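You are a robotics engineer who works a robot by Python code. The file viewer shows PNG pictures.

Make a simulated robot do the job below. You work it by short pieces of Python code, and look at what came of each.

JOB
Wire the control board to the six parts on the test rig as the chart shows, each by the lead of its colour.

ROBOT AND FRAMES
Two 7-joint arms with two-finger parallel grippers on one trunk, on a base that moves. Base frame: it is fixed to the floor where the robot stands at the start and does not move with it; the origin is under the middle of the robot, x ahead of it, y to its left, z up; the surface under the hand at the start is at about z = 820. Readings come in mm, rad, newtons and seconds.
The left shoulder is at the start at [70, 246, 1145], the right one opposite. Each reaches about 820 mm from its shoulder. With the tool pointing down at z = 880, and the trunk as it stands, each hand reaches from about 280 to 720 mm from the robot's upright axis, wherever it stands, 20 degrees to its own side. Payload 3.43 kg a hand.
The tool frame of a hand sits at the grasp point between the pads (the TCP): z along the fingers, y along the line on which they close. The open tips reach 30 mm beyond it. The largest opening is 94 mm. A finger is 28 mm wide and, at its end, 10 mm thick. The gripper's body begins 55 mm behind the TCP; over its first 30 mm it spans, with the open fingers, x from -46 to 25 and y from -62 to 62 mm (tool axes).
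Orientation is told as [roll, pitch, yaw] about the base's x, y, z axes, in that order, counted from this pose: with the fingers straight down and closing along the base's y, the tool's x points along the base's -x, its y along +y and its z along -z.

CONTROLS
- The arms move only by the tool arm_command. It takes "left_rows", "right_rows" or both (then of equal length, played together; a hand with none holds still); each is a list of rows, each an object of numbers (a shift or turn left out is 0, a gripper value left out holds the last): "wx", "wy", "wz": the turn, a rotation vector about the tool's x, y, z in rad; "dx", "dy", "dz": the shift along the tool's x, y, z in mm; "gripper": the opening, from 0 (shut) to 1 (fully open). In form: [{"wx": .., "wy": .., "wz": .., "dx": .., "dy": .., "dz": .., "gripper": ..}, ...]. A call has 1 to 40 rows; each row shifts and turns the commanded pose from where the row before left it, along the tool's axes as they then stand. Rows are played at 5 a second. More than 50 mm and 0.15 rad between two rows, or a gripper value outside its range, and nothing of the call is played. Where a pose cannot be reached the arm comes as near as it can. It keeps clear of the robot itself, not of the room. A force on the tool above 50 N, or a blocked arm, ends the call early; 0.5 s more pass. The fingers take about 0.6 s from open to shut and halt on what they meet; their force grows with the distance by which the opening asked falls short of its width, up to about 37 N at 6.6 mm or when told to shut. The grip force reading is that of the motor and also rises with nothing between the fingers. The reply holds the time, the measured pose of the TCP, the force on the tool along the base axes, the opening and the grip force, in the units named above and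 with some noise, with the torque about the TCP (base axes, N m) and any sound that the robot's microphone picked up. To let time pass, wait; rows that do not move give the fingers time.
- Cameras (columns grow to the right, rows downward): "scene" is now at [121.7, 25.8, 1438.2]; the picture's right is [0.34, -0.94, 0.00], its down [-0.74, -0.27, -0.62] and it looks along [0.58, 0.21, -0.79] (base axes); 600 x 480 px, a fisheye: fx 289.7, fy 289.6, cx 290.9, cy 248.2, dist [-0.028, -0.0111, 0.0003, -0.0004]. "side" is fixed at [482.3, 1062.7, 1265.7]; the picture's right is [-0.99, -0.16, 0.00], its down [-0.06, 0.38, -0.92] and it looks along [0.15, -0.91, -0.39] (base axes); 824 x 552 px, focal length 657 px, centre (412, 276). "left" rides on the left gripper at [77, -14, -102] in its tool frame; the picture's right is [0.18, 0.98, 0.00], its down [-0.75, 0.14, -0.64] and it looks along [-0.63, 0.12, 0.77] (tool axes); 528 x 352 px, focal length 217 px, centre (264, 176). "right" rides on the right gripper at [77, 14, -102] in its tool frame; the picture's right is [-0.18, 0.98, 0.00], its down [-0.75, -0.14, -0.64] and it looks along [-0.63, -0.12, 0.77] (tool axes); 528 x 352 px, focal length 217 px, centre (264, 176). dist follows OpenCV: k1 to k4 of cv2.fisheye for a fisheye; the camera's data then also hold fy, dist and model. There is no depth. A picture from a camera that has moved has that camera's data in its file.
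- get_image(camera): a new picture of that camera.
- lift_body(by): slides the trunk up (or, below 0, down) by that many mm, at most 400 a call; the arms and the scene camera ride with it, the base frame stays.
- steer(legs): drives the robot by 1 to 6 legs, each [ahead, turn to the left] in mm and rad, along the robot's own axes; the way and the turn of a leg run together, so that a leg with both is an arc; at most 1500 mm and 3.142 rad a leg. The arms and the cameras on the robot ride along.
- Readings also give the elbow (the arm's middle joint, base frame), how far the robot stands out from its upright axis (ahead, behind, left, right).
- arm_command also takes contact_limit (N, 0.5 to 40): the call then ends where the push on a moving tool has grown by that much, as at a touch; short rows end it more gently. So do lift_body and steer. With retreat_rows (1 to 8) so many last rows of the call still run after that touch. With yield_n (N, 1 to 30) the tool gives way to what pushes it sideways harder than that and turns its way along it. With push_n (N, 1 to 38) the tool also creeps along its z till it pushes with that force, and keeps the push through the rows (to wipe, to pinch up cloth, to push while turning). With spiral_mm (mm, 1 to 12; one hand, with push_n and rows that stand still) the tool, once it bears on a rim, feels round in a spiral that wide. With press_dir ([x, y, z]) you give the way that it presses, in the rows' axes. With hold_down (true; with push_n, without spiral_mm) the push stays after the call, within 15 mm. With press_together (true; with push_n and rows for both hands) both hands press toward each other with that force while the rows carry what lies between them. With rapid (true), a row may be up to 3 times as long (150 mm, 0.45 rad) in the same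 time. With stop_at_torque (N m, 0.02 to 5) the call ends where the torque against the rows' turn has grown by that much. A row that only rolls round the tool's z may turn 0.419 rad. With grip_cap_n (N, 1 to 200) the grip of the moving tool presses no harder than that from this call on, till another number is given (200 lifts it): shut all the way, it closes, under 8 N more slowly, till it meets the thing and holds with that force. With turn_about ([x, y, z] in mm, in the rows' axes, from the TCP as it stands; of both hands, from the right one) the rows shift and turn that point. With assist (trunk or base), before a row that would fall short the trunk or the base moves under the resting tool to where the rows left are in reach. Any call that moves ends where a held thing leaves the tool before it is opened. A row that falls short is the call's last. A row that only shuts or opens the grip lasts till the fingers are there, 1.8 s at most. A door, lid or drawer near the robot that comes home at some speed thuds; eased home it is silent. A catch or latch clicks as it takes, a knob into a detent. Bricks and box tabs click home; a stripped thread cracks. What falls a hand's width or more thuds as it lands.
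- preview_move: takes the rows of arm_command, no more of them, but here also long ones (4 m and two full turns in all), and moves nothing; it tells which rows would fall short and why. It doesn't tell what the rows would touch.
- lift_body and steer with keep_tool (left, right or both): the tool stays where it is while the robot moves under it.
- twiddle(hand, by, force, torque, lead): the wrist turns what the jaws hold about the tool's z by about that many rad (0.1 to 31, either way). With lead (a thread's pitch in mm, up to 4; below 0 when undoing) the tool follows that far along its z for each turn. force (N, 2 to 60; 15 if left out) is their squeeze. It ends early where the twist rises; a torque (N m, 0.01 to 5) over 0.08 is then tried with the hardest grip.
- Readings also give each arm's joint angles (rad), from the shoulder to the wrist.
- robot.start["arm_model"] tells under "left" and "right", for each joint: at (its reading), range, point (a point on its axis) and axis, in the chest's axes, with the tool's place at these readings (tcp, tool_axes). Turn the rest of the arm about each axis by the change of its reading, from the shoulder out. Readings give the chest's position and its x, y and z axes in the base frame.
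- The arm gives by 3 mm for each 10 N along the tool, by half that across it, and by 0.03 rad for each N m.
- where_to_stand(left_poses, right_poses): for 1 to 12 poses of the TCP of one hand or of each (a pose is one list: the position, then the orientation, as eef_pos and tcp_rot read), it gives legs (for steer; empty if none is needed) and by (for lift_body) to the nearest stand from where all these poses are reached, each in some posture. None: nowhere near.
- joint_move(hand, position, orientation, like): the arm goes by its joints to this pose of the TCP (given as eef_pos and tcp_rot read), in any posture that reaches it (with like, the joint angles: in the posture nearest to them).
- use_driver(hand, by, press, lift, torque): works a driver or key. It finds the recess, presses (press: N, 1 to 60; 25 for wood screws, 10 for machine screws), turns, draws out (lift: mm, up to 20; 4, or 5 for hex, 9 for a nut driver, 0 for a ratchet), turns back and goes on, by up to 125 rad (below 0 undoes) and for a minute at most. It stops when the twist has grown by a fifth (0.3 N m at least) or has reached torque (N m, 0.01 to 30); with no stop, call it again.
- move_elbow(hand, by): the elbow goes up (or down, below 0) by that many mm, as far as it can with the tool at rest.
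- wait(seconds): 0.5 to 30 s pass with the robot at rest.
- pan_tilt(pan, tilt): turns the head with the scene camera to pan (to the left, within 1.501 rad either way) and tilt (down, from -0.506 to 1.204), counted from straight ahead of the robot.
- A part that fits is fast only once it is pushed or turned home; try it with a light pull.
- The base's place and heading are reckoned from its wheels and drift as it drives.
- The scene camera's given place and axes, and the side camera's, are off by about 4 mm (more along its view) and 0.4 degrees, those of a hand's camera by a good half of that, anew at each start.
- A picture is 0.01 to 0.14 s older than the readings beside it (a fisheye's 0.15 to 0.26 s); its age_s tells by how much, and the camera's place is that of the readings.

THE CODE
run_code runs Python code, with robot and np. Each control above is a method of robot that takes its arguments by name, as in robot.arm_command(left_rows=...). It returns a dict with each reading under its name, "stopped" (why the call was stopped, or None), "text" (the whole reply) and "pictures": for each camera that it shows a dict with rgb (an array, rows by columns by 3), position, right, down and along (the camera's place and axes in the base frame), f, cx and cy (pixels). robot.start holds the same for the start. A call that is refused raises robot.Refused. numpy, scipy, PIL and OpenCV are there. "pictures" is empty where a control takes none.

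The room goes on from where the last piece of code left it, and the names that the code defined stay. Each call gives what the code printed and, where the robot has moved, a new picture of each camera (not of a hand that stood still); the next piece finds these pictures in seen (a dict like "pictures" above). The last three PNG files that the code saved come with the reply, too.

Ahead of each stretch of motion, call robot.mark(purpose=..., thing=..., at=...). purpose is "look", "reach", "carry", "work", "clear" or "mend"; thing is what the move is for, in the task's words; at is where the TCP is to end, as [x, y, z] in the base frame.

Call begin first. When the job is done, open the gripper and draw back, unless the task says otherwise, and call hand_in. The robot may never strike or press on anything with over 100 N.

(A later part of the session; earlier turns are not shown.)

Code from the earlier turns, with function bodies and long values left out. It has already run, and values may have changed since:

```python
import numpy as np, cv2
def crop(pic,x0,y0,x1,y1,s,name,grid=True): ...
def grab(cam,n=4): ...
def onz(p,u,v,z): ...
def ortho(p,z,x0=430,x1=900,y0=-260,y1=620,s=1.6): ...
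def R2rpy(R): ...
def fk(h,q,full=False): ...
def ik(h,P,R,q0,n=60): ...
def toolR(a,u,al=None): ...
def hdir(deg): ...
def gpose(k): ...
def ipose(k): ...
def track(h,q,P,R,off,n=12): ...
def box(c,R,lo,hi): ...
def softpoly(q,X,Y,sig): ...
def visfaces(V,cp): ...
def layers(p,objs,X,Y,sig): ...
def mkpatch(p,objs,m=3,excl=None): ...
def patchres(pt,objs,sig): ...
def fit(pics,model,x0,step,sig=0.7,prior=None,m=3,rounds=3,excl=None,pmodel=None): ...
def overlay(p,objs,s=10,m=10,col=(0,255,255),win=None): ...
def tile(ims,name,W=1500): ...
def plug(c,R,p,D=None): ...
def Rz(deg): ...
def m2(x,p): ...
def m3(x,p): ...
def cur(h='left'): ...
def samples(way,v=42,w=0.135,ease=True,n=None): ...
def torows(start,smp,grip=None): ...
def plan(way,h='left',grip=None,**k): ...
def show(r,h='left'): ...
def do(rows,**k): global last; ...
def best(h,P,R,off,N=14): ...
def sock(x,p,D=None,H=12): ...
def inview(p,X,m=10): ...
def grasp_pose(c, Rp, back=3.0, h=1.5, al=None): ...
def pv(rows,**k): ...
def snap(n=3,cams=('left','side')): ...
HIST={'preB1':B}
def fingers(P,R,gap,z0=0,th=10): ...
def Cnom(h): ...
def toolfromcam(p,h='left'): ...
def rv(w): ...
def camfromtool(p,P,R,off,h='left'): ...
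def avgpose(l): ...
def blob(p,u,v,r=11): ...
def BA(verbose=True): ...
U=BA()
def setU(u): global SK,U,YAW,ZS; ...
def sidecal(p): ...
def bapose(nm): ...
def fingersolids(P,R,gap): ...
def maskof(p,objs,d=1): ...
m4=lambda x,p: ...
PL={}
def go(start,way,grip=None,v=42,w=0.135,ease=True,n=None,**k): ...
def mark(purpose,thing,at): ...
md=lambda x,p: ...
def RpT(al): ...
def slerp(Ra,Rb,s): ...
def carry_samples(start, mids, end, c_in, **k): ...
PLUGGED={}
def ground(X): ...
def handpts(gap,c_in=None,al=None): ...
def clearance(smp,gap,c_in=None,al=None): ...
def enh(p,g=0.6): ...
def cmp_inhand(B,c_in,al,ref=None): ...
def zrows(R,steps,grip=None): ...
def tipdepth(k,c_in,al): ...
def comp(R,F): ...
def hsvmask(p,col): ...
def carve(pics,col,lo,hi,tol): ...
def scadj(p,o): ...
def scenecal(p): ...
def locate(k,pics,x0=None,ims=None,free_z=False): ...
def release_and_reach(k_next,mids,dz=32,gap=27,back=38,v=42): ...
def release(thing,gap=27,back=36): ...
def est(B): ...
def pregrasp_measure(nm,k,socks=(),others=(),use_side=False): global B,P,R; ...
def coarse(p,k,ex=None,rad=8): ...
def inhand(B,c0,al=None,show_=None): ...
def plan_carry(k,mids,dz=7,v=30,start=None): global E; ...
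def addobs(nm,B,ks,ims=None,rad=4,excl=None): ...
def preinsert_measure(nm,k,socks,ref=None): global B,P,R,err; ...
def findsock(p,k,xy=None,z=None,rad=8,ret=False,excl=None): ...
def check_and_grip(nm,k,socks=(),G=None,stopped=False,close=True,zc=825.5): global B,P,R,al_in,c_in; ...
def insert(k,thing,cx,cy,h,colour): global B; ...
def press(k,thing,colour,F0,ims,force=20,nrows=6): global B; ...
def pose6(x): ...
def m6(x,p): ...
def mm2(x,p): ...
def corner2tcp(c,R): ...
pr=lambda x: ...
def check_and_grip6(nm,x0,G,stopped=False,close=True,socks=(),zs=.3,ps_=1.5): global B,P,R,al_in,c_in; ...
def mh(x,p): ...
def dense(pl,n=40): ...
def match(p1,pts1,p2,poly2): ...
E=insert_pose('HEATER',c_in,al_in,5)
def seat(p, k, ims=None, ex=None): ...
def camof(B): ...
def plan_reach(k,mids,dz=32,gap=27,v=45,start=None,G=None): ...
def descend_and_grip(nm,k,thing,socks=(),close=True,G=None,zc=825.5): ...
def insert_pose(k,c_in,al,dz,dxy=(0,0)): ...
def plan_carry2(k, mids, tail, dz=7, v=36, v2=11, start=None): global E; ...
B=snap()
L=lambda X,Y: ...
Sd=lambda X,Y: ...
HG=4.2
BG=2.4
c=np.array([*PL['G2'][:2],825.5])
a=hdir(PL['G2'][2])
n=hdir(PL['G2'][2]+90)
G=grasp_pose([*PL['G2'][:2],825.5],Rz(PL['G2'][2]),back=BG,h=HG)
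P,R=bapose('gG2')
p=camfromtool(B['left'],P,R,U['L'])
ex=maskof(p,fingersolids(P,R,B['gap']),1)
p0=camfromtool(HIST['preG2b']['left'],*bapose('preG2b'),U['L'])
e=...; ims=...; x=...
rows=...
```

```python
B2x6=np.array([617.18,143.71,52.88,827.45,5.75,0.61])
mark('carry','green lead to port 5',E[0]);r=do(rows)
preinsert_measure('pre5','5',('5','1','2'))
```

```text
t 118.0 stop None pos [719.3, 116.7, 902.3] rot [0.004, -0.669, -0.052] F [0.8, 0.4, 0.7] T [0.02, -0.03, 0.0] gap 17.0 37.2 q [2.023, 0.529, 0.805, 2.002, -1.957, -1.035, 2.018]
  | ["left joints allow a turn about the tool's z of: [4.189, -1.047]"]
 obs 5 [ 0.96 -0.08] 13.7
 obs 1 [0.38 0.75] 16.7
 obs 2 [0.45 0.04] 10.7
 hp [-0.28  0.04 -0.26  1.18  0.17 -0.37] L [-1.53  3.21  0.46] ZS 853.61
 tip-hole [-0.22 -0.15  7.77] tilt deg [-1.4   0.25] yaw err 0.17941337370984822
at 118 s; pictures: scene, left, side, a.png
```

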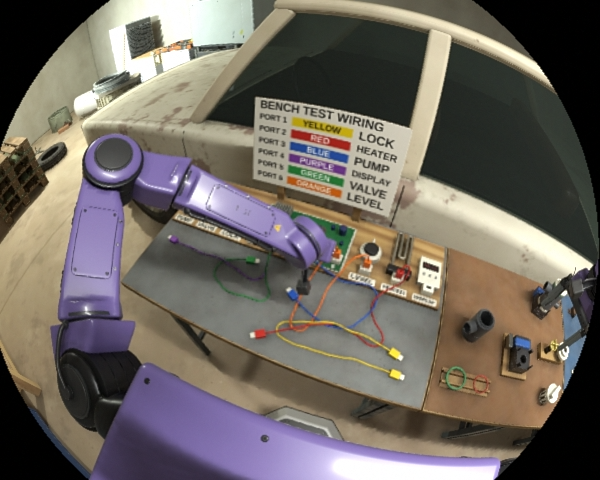

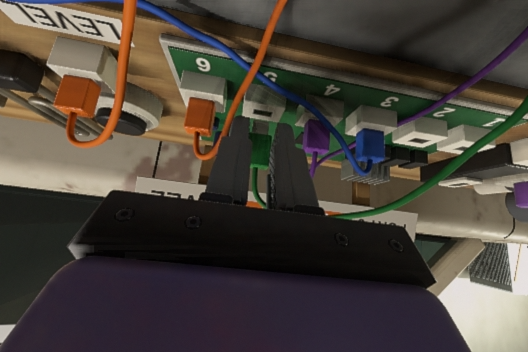

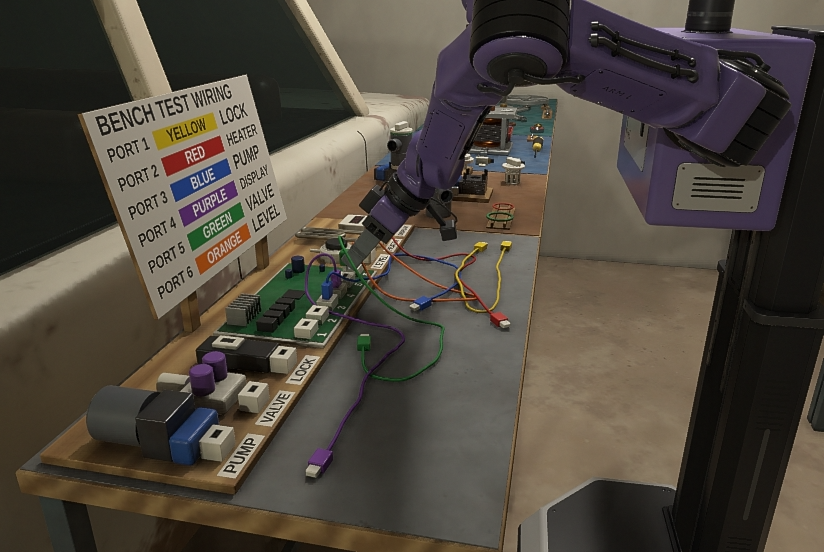

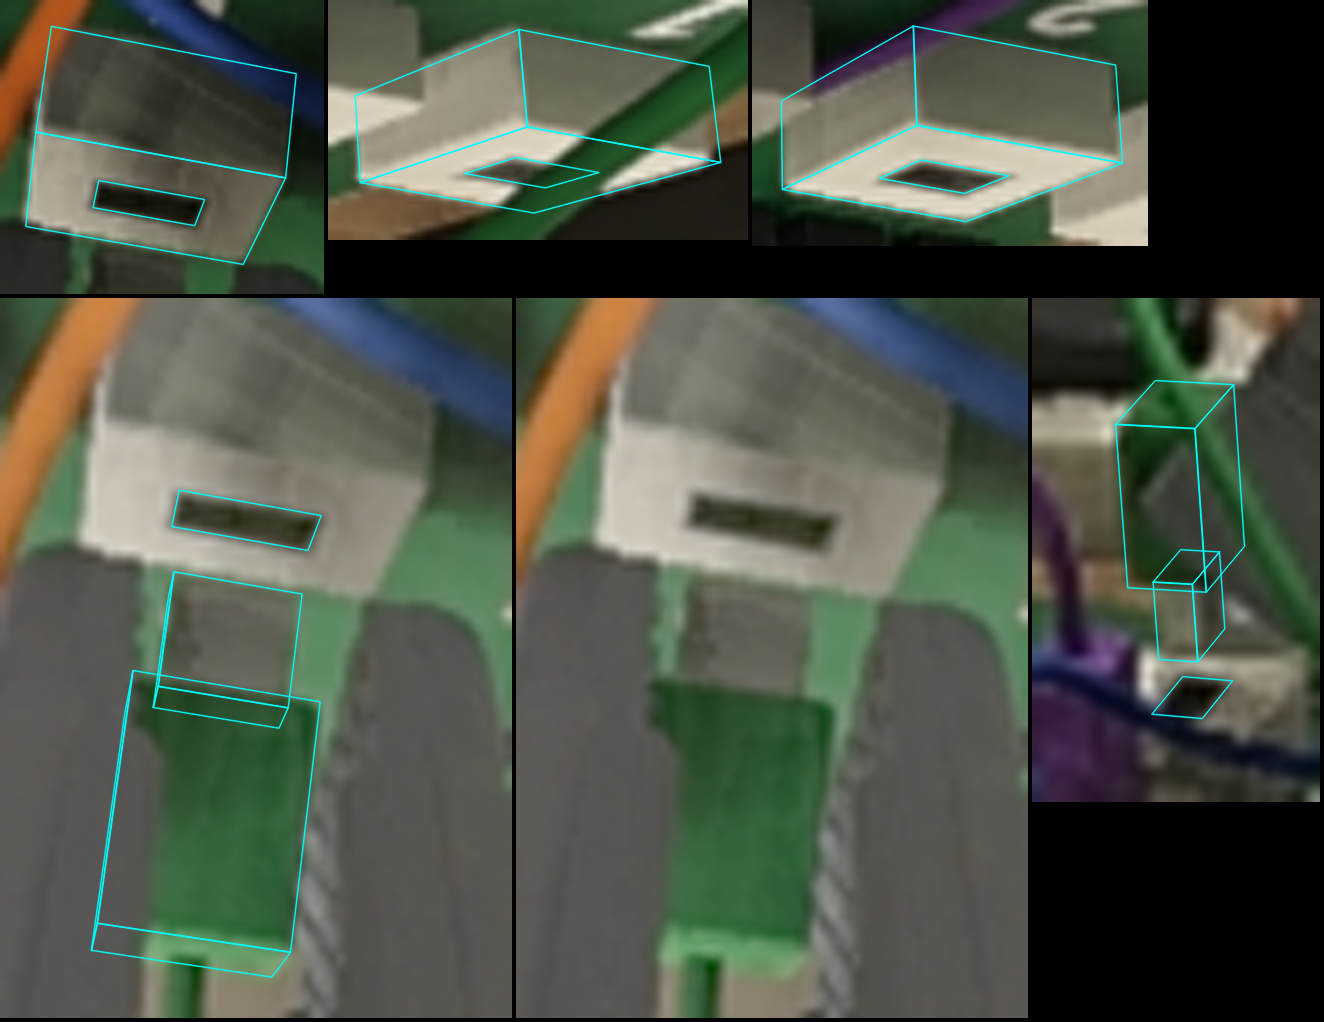

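```python
ok=insert('5','green lead in port 5',0.35,0.15,err[2],'green');print(ok,PLUGGED)
```

```text
t 119.4 stop None pos [720.5, 117.3, 891.3] rot [0.004, -0.675, -0.052] F [1.4, 0.4, 3.3] T [-0.04, -0.11, 0.0] gap 17.0 36.9 q [1.995, 0.52, 0.798, 1.99, -1.997, -1.03, 2.042]
  | ["left joints allow a turn about the tool's z of: [3.84, -1.047]"]
 depth 3.2 dF [0.6 0.  2.6]
t 120.9 stop None pos [719.7, 116.7, 882.4] rot [0.006, -0.686, -0.055] F [-1.7, 1.5, 15.3] T [0.07, -0.35, -0.02] gap 17.0 37.3 q [1.969, 0.511, 0.792, 1.979, -2.042, -1.033, 2.073]
  | ["left joints allow a turn about the tool's z of: [3.491, -1.047]", 'heard: snap']
 tip [  1.03  -0.04 -10.95]
t 122.0 stop None pos [720.6, 117.1, 883.4] rot [0.008, -0.666, -0.059] F [-1.6, 0.1, -2.6] T [0.02, 0.1, -0.01] gap 17.0 36.9 q [1.983, 0.508, 0.791, 1.977, -2.005, -1.025, 2.047]
  | ["left joints allow a turn about the tool's z of: [3.665, -1.047]"]
 tip [  1.13   0.39 -10.52] dF [-2.   -0.1  -2.95]
True {'3': 'blue', '6': 'orange', 'LEVEL': 'orange', 'HEATER': 'red', '4': 'purple', '5': 'green'}
at 122 s; pictures: scene, left, side, a.png
```

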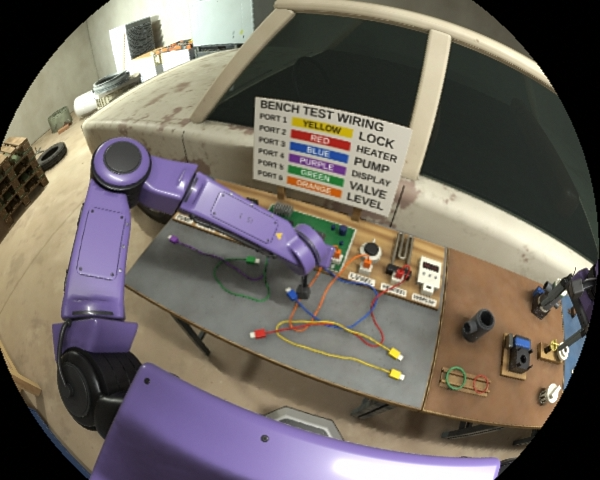

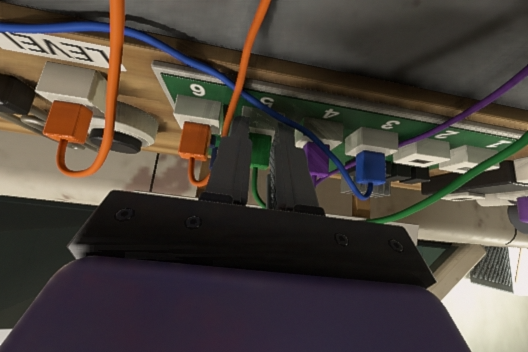

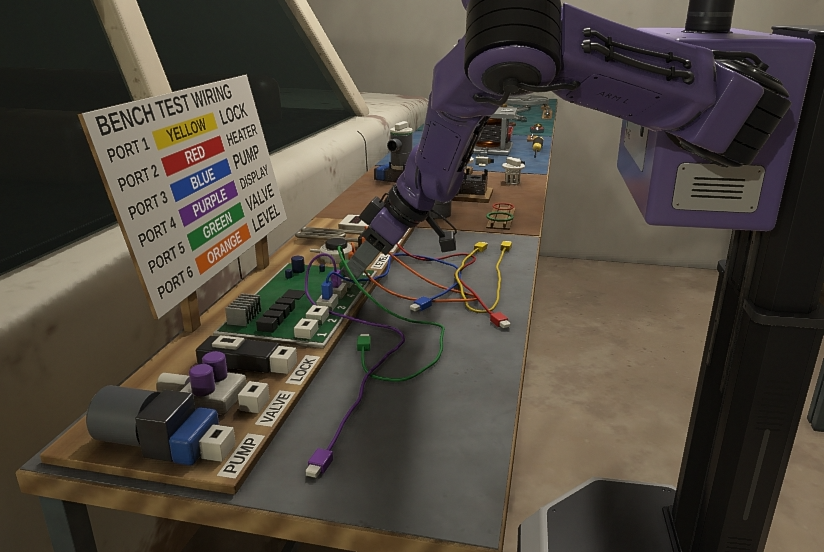

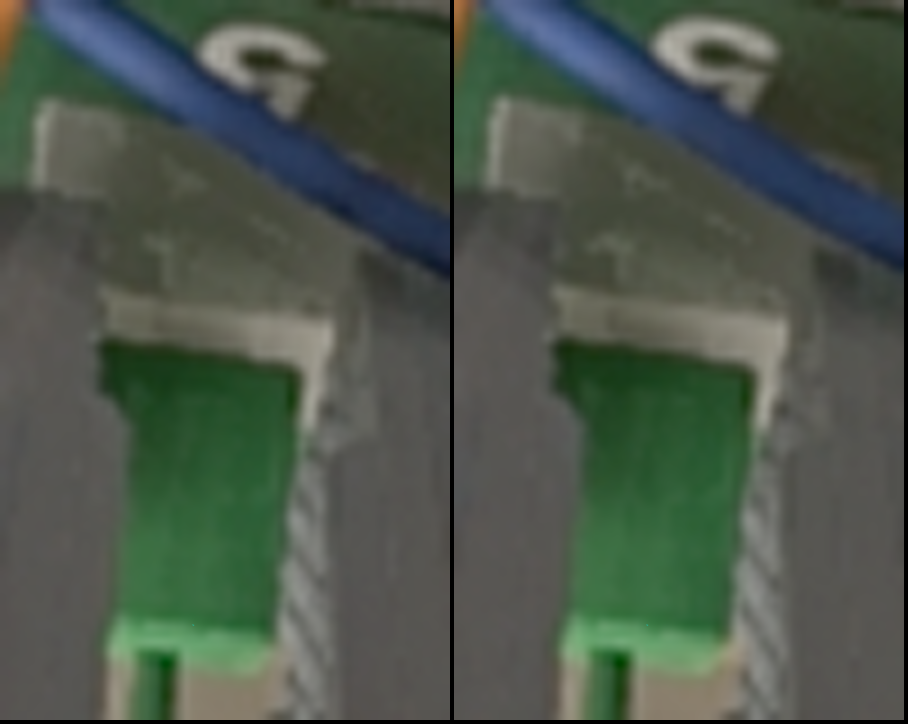

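```python
ps=sidecal(grab('side',5));ims=[]
x=locate('P1',[ps],ims=ims);PL['P1']=tuple(x)
pc=scenecal(grab('scene',7))
ims.append(ortho(enh(pc),823,450,800,-230,620,s=2.0))
tile(ims,'a.png',1750)
P,R=cur();S=(P-R[:,2]*36+[0,0,4],R)
rows,pre=plan_reach('P1',[((675,175,975),0.1),((655,400,960),0.68)],dz=30,start=S)
print(len(rows),pv(torows((P,R),samples([(P,R),S],v=22))+rows))
```

```text
P1 [663.47 536.58  80.25] [0.07 0.07 0.27] 7.8
  fing [59, 92, 115, 113, 112, 111, 110, 109, 108, 104, 101, 99, 96, 89, 77, 62, 46, 33, 27]
  body [130, 155, 177, 176, 176, 175, 175, 175, 173, 166, 159, 152, 145, 134, 118, 100, 80, 64, 57]
  cam [108, 137, 167, 175, 184, 192, 201, 209, 217, 220, 223, 226, 227, 223, 214, 200, 184, 170, 163]
19 every row is in reach
at 122 s; pictures: scene, side, a.png
```

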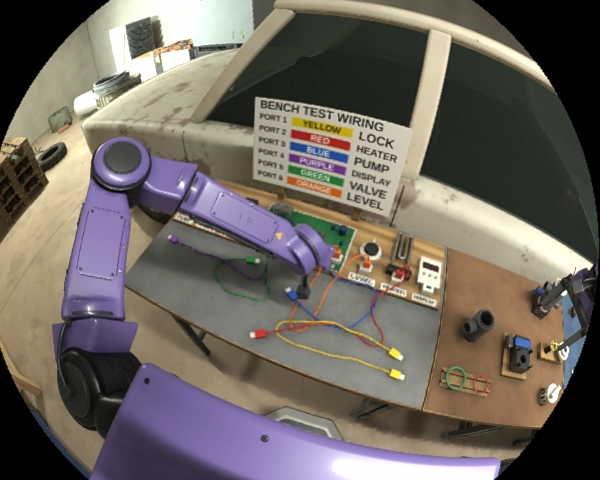

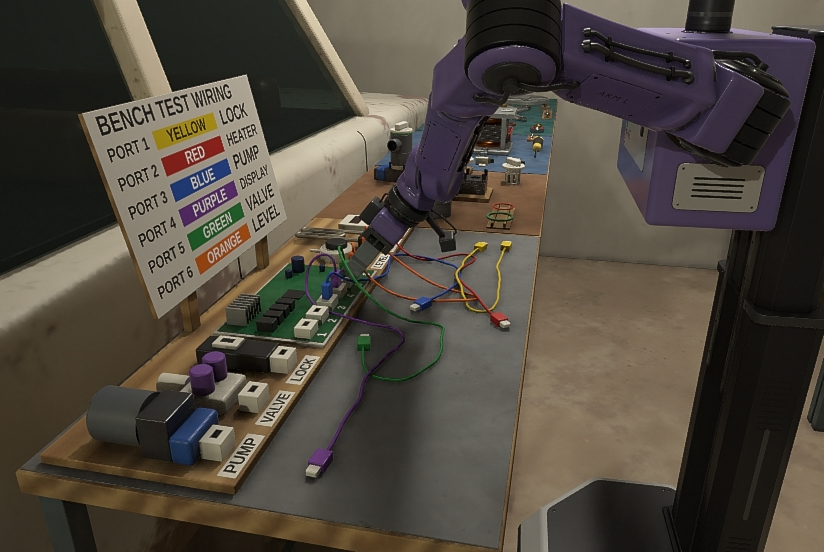

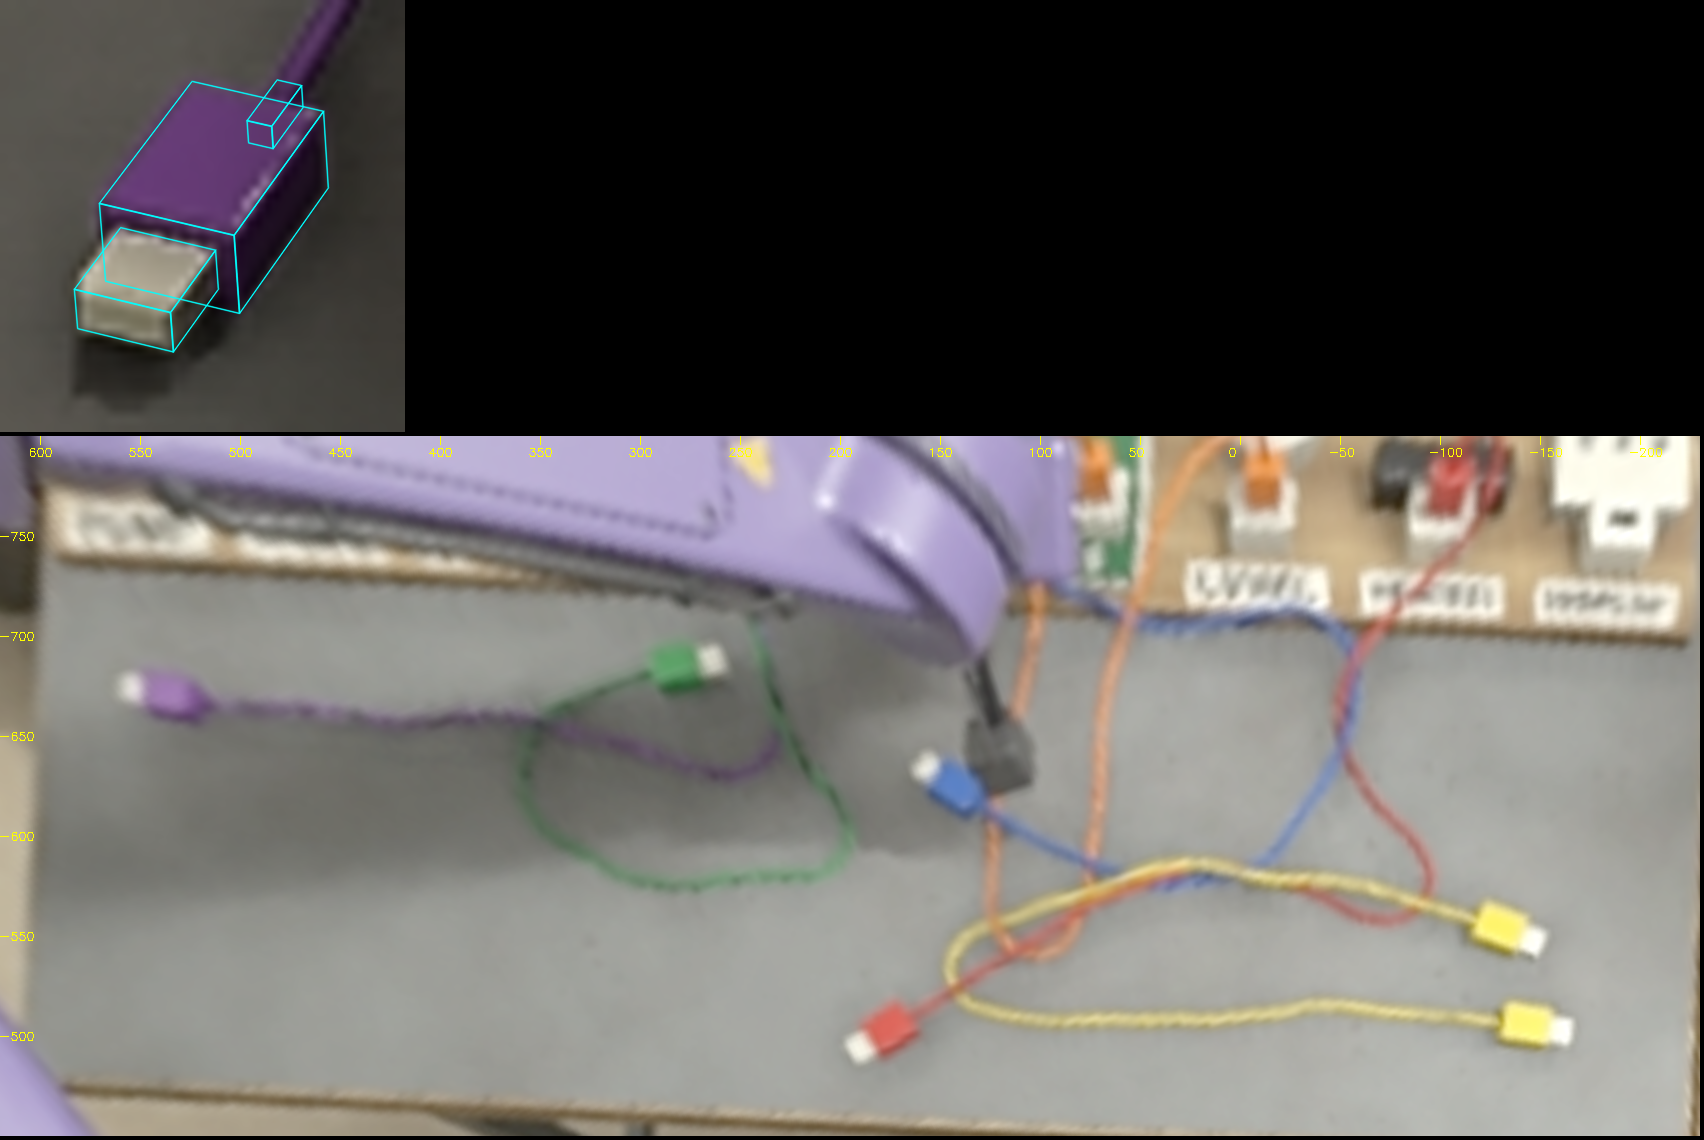

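```python
s=grab('side',7);crop(enh(s),330,230,470,400,8,'a.png')
crop(enh(s),400,235,520,335,10,'b.png')
```

```text
at 122 s; pictures: a.png, b.png
```

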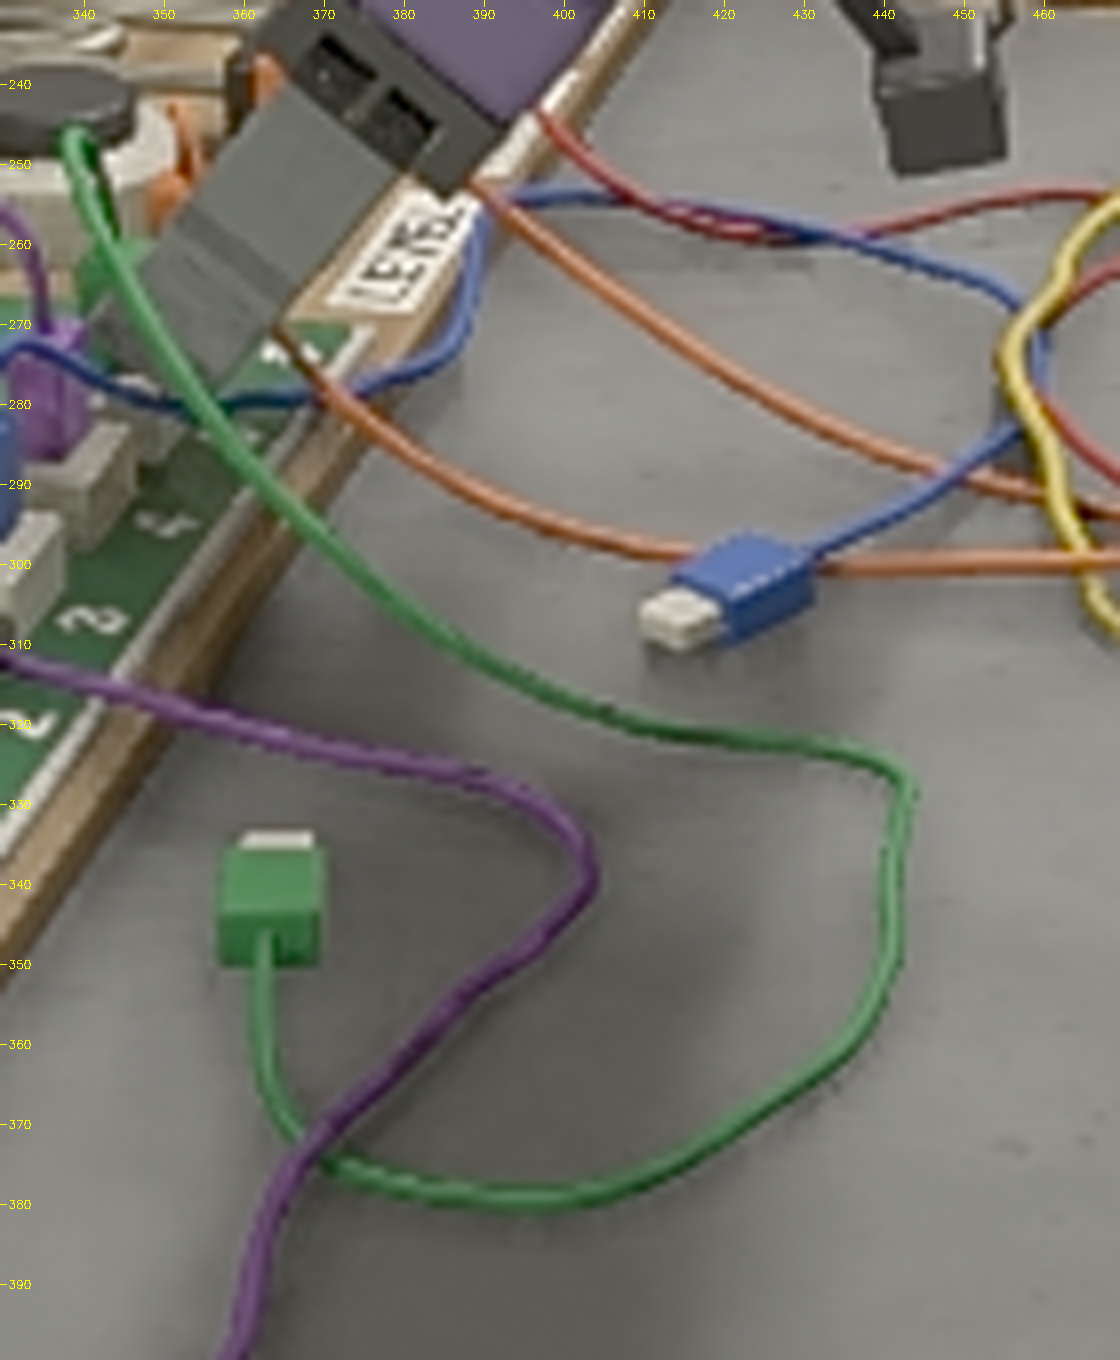

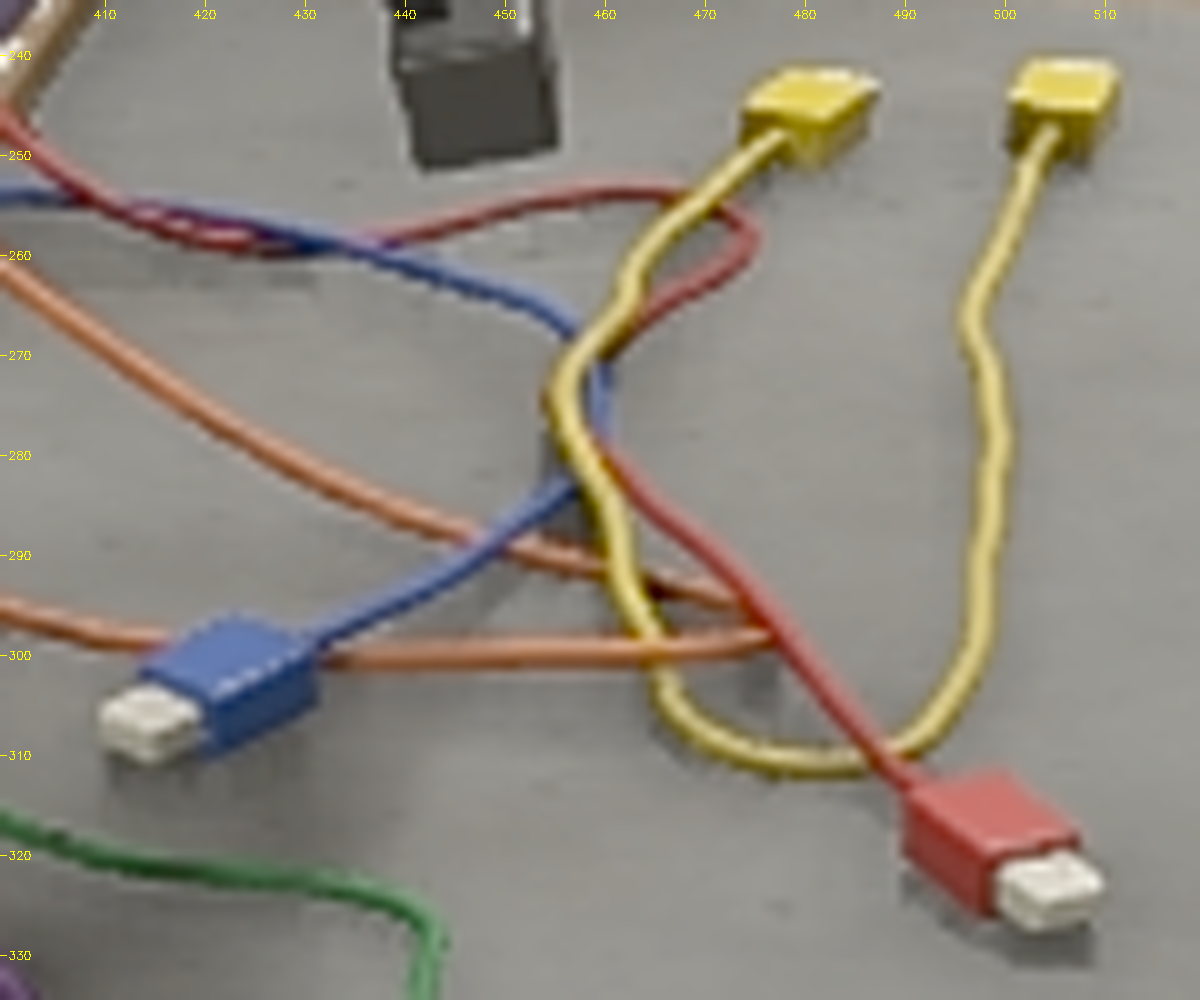

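```python
r=release('green lead in port 5')
B=snap();HIST['rel5']=B
p=camfromtool(B['left'],*est(B),U['L']);ims=[]
seat(p,'5',ims)
ims.append(cv2.resize(enh(p)['rgb'][20:190,120:400],None,fx=4,fy=4,interpolation=cv2.INTER_CUBIC))
tile(ims,'b.png',1700)
rows,pre=plan_reach('P1',[((675,175,975),0.1),((655,400,955),0.68)],dz=30)
t=pv(rows);print(len(rows),t)
print([j['range'] for j in robot.start['arm_model']['left']['joints']] if 'joints' in robot.start['arm_model']['left'] else robot.start['arm_model']['left'])
```

```text
t 123.8 stop None pos [697.3, 118.2, 915.5] rot [0.009, -0.664, -0.055] F [0.0, 0.2, -0.7] T [0.02, -0.01, 0.03] gap 26.5 0.1 q [2.089, 0.552, 0.794, 2.096, -1.929, -1.073, 2.056]
  | ["left joints allow a turn about the tool's z of: [4.189, -1.047]"]
 seat 5 gap 1.51 off [-1.21 -0.73 -0.11] 9.8
  fing [60, 92, 115, 113, 112, 110, 109, 107, 105, 102, 98, 94, 91, 84, 73, 59, 44, 32, 27]
  body [129, 155, 177, 176, 175, 175, 174, 173, 171, 163, 155, 147, 139, 128, 113, 96, 78, 63, 57]
  cam [108, 138, 167, 175, 184, 192, 200, 208, 214, 217, 220, 221, 222, 218, 210, 197, 182, 169, 163]
19 every row is in reach
{'at': [2.7571, 0.55275, 0.40492, 1.4303, -0.05061, -1.85424, 0.84945], 'range': [[-1.15192, 2.96706], [-0.40143, 2.56563], [-2.56563, 2.56563], [0.03491, 2.51327], [-2.86234, 2.86234], [-2.86234, 2.86234], [-3.00197, 3.00197]], 'point': [[69.8, 177.0, 0.1], [69.8, 246.2, 0.1], [97.6, 291.8, 68.6], [189.8, 388.3, 224.0], [298.6, 377.4, 243.5], [518.1, 318.6, 234.2], [518.1, 318.7, 179.2]], 'axis': [[0.0, -1.0, -0.0001], [-0.9271, 0.0, 0.3749], [-0.3191, -0.525, -0.7891], [0.1844, 0.7823, -0.595], [-0.9652, 0.2585, 0.0408], [-0.6503, -0.5721, 0.4998], [0.0001, -0.0008, 1.0]], 'slides': [False, False, False, False, False, False, False], 'tcp': [518.1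, 318.8, 44.2], 'tool_axes': [[-1.0, 0.0003, 0.0001], [0.0003, 1.0, 0.0008], [-0.0001, 0.0008, -1.0]]}
at 124 s; pictures: scene, left, side, b.png
```

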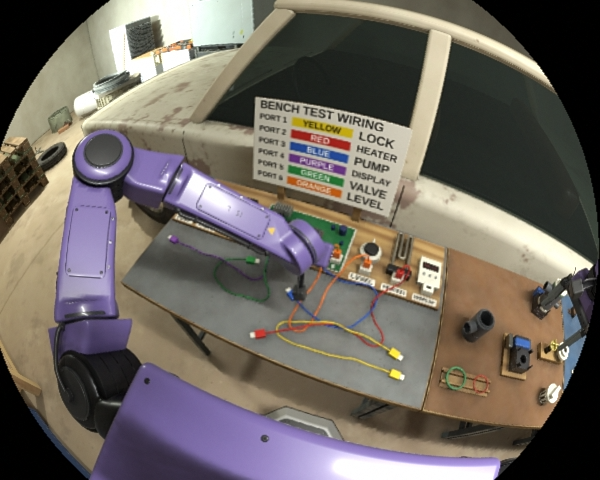

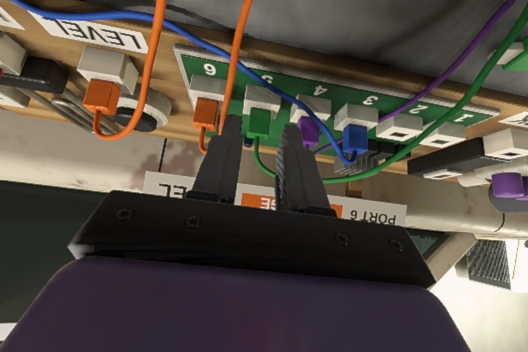

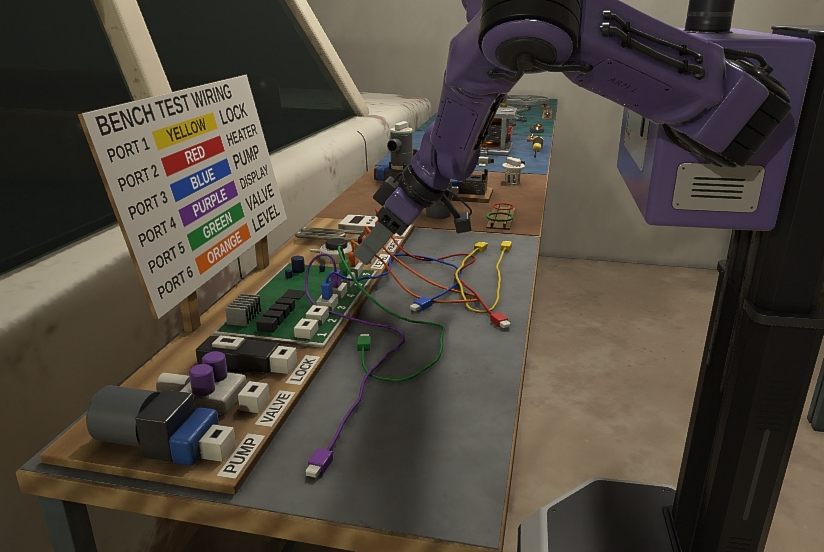

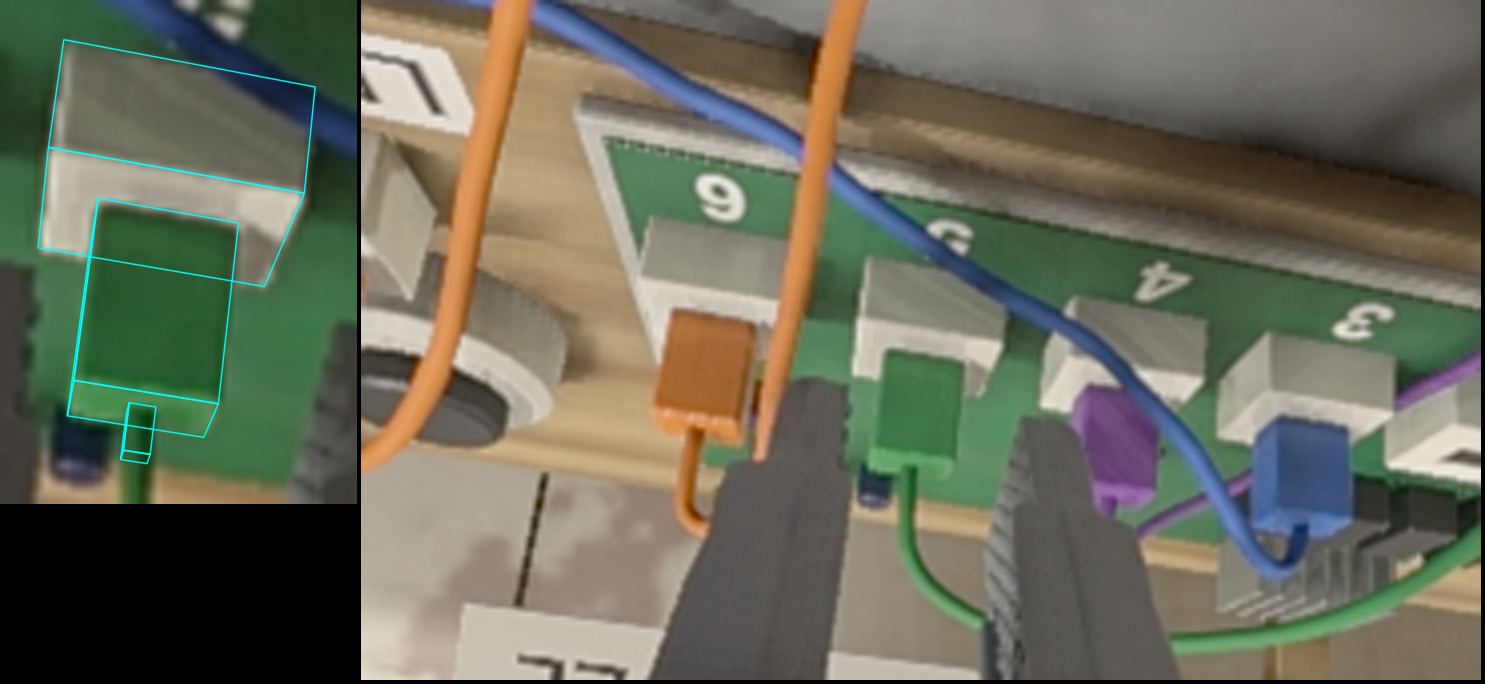

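```python
rows,pre=plan_reach('P1',[((682,130,955),0.04),((668,220,980),0.25),((655,410,950),0.72)],dz=30)
t=pv(rows);print(len(rows),t)
if 'every row' in t:
    mark('reach','purple lead, plug for DISPLAY',pre[0]);r=do(rows)
    p=pregrasp_measure('preP1','P1',socks=('PUMP',))
```

```text
fing [64, 99, 109, 115, 117, 117, 116, 114, 109, 103, 97, 91, 85, 75, 62, 46, 33, 27]
  body [133, 159, 171, 178, 182, 182, 181, 180, 172, 162, 151, 141, 130, 116, 99, 80, 64, 57]
  cam [111, 143, 164, 180, 192, 202, 211, 218, 222, 223, 222, 221, 219, 211, 199, 184, 170, 163]
18 every row is in reach
t 127.9 stop None pos [661.5, 518.3, 880.1] rot [0.005, 0.871, -1.735] F [0.5, 0.3, 0.0] T [-0.03, 0.01, 0.0] gap 26.6 0.2 q [2.164, 0.977, 0.374, 1.805, -1.688, -1.618, -0.312]
  | ["left joints allow a turn about the tool's z of: [2.618, -3.316]"]
 obs PUMP [0.32 0.42] 10.1
 hp [-0.09 -0.21 -0.15 -0.11  0.21 -0.23] L [-1.53  3.22  0.44] ZS 853.6154823187145
P1 [664.41 535.94  81.16] was [663.47 536.58  80.25] 5.7
at 128 s; pictures: scene, left, side, a.png
```

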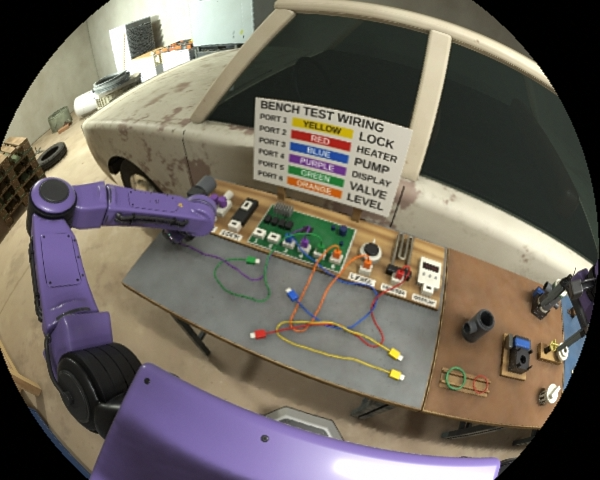

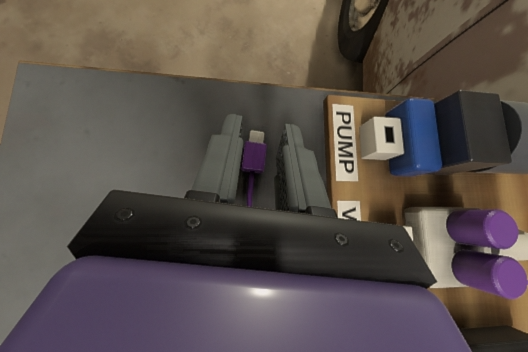

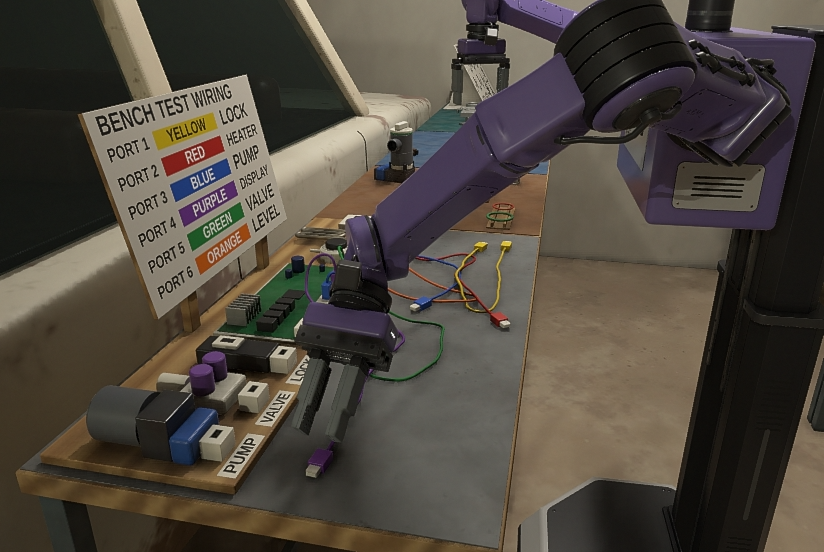

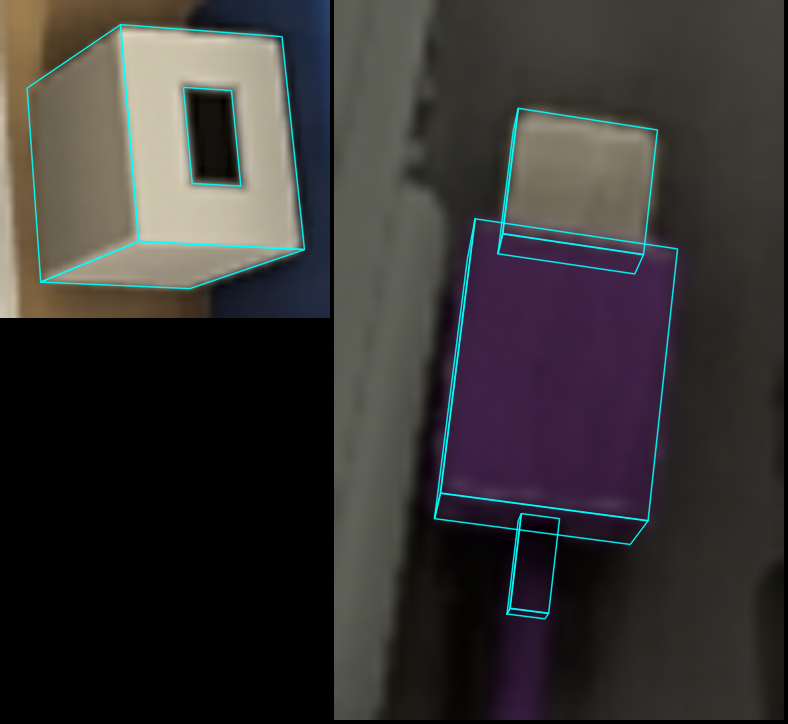

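```python
descend_and_grip('P1','P1','purple lead, plug for DISPLAY',socks=('PUMP',))
pc=scenecal(grab('scene',7));ps=sidecal(grab('side',5))
crop(enh(pc),230,205,400,310,8,'b.png')
```

```text
t 129.8 stop None pos [661.5, 517.3, 852.2] rot [0.005, 0.876, -1.724] F [-1.0, -0.9, -0.5] T [-0.03, -0.01, 0.0] gap 26.6 0.0 q [2.068, 0.925, 0.379, 1.752, -1.71, -1.555, -0.272]
  | ["left joints allow a turn about the tool's z of: [2.618, -3.316]"]
 aim [661.57 517.68 851.31] [ 0.    0.87 -1.73]
 obs PUMP [0.6  0.24] 10.8
 P [661.56 517.49 852.25] plug [663.74 535.72  81.19] z by size 827.3 in tool [-8.78 -0.82 31.22] corner z 822.28 back 4.28
t 130.4 stop None pos [661.4, 517.2, 852.2] rot [0.005, 0.876, -1.724] F [-0.4, 0.1, 0.7] T [0.05, 0.0, 0.0] gap 16.7 36.9 q [2.068, 0.925, 0.379, 1.752, -1.71, -1.555, -0.272]
  | ["left joints allow a turn about the tool's z of: [2.618, -3.316]"]
 inhand d [0.19] 7.0 c [-8.66  0.   31.36]
at 130 s; pictures: scene, left, side, a.png, b.png
```

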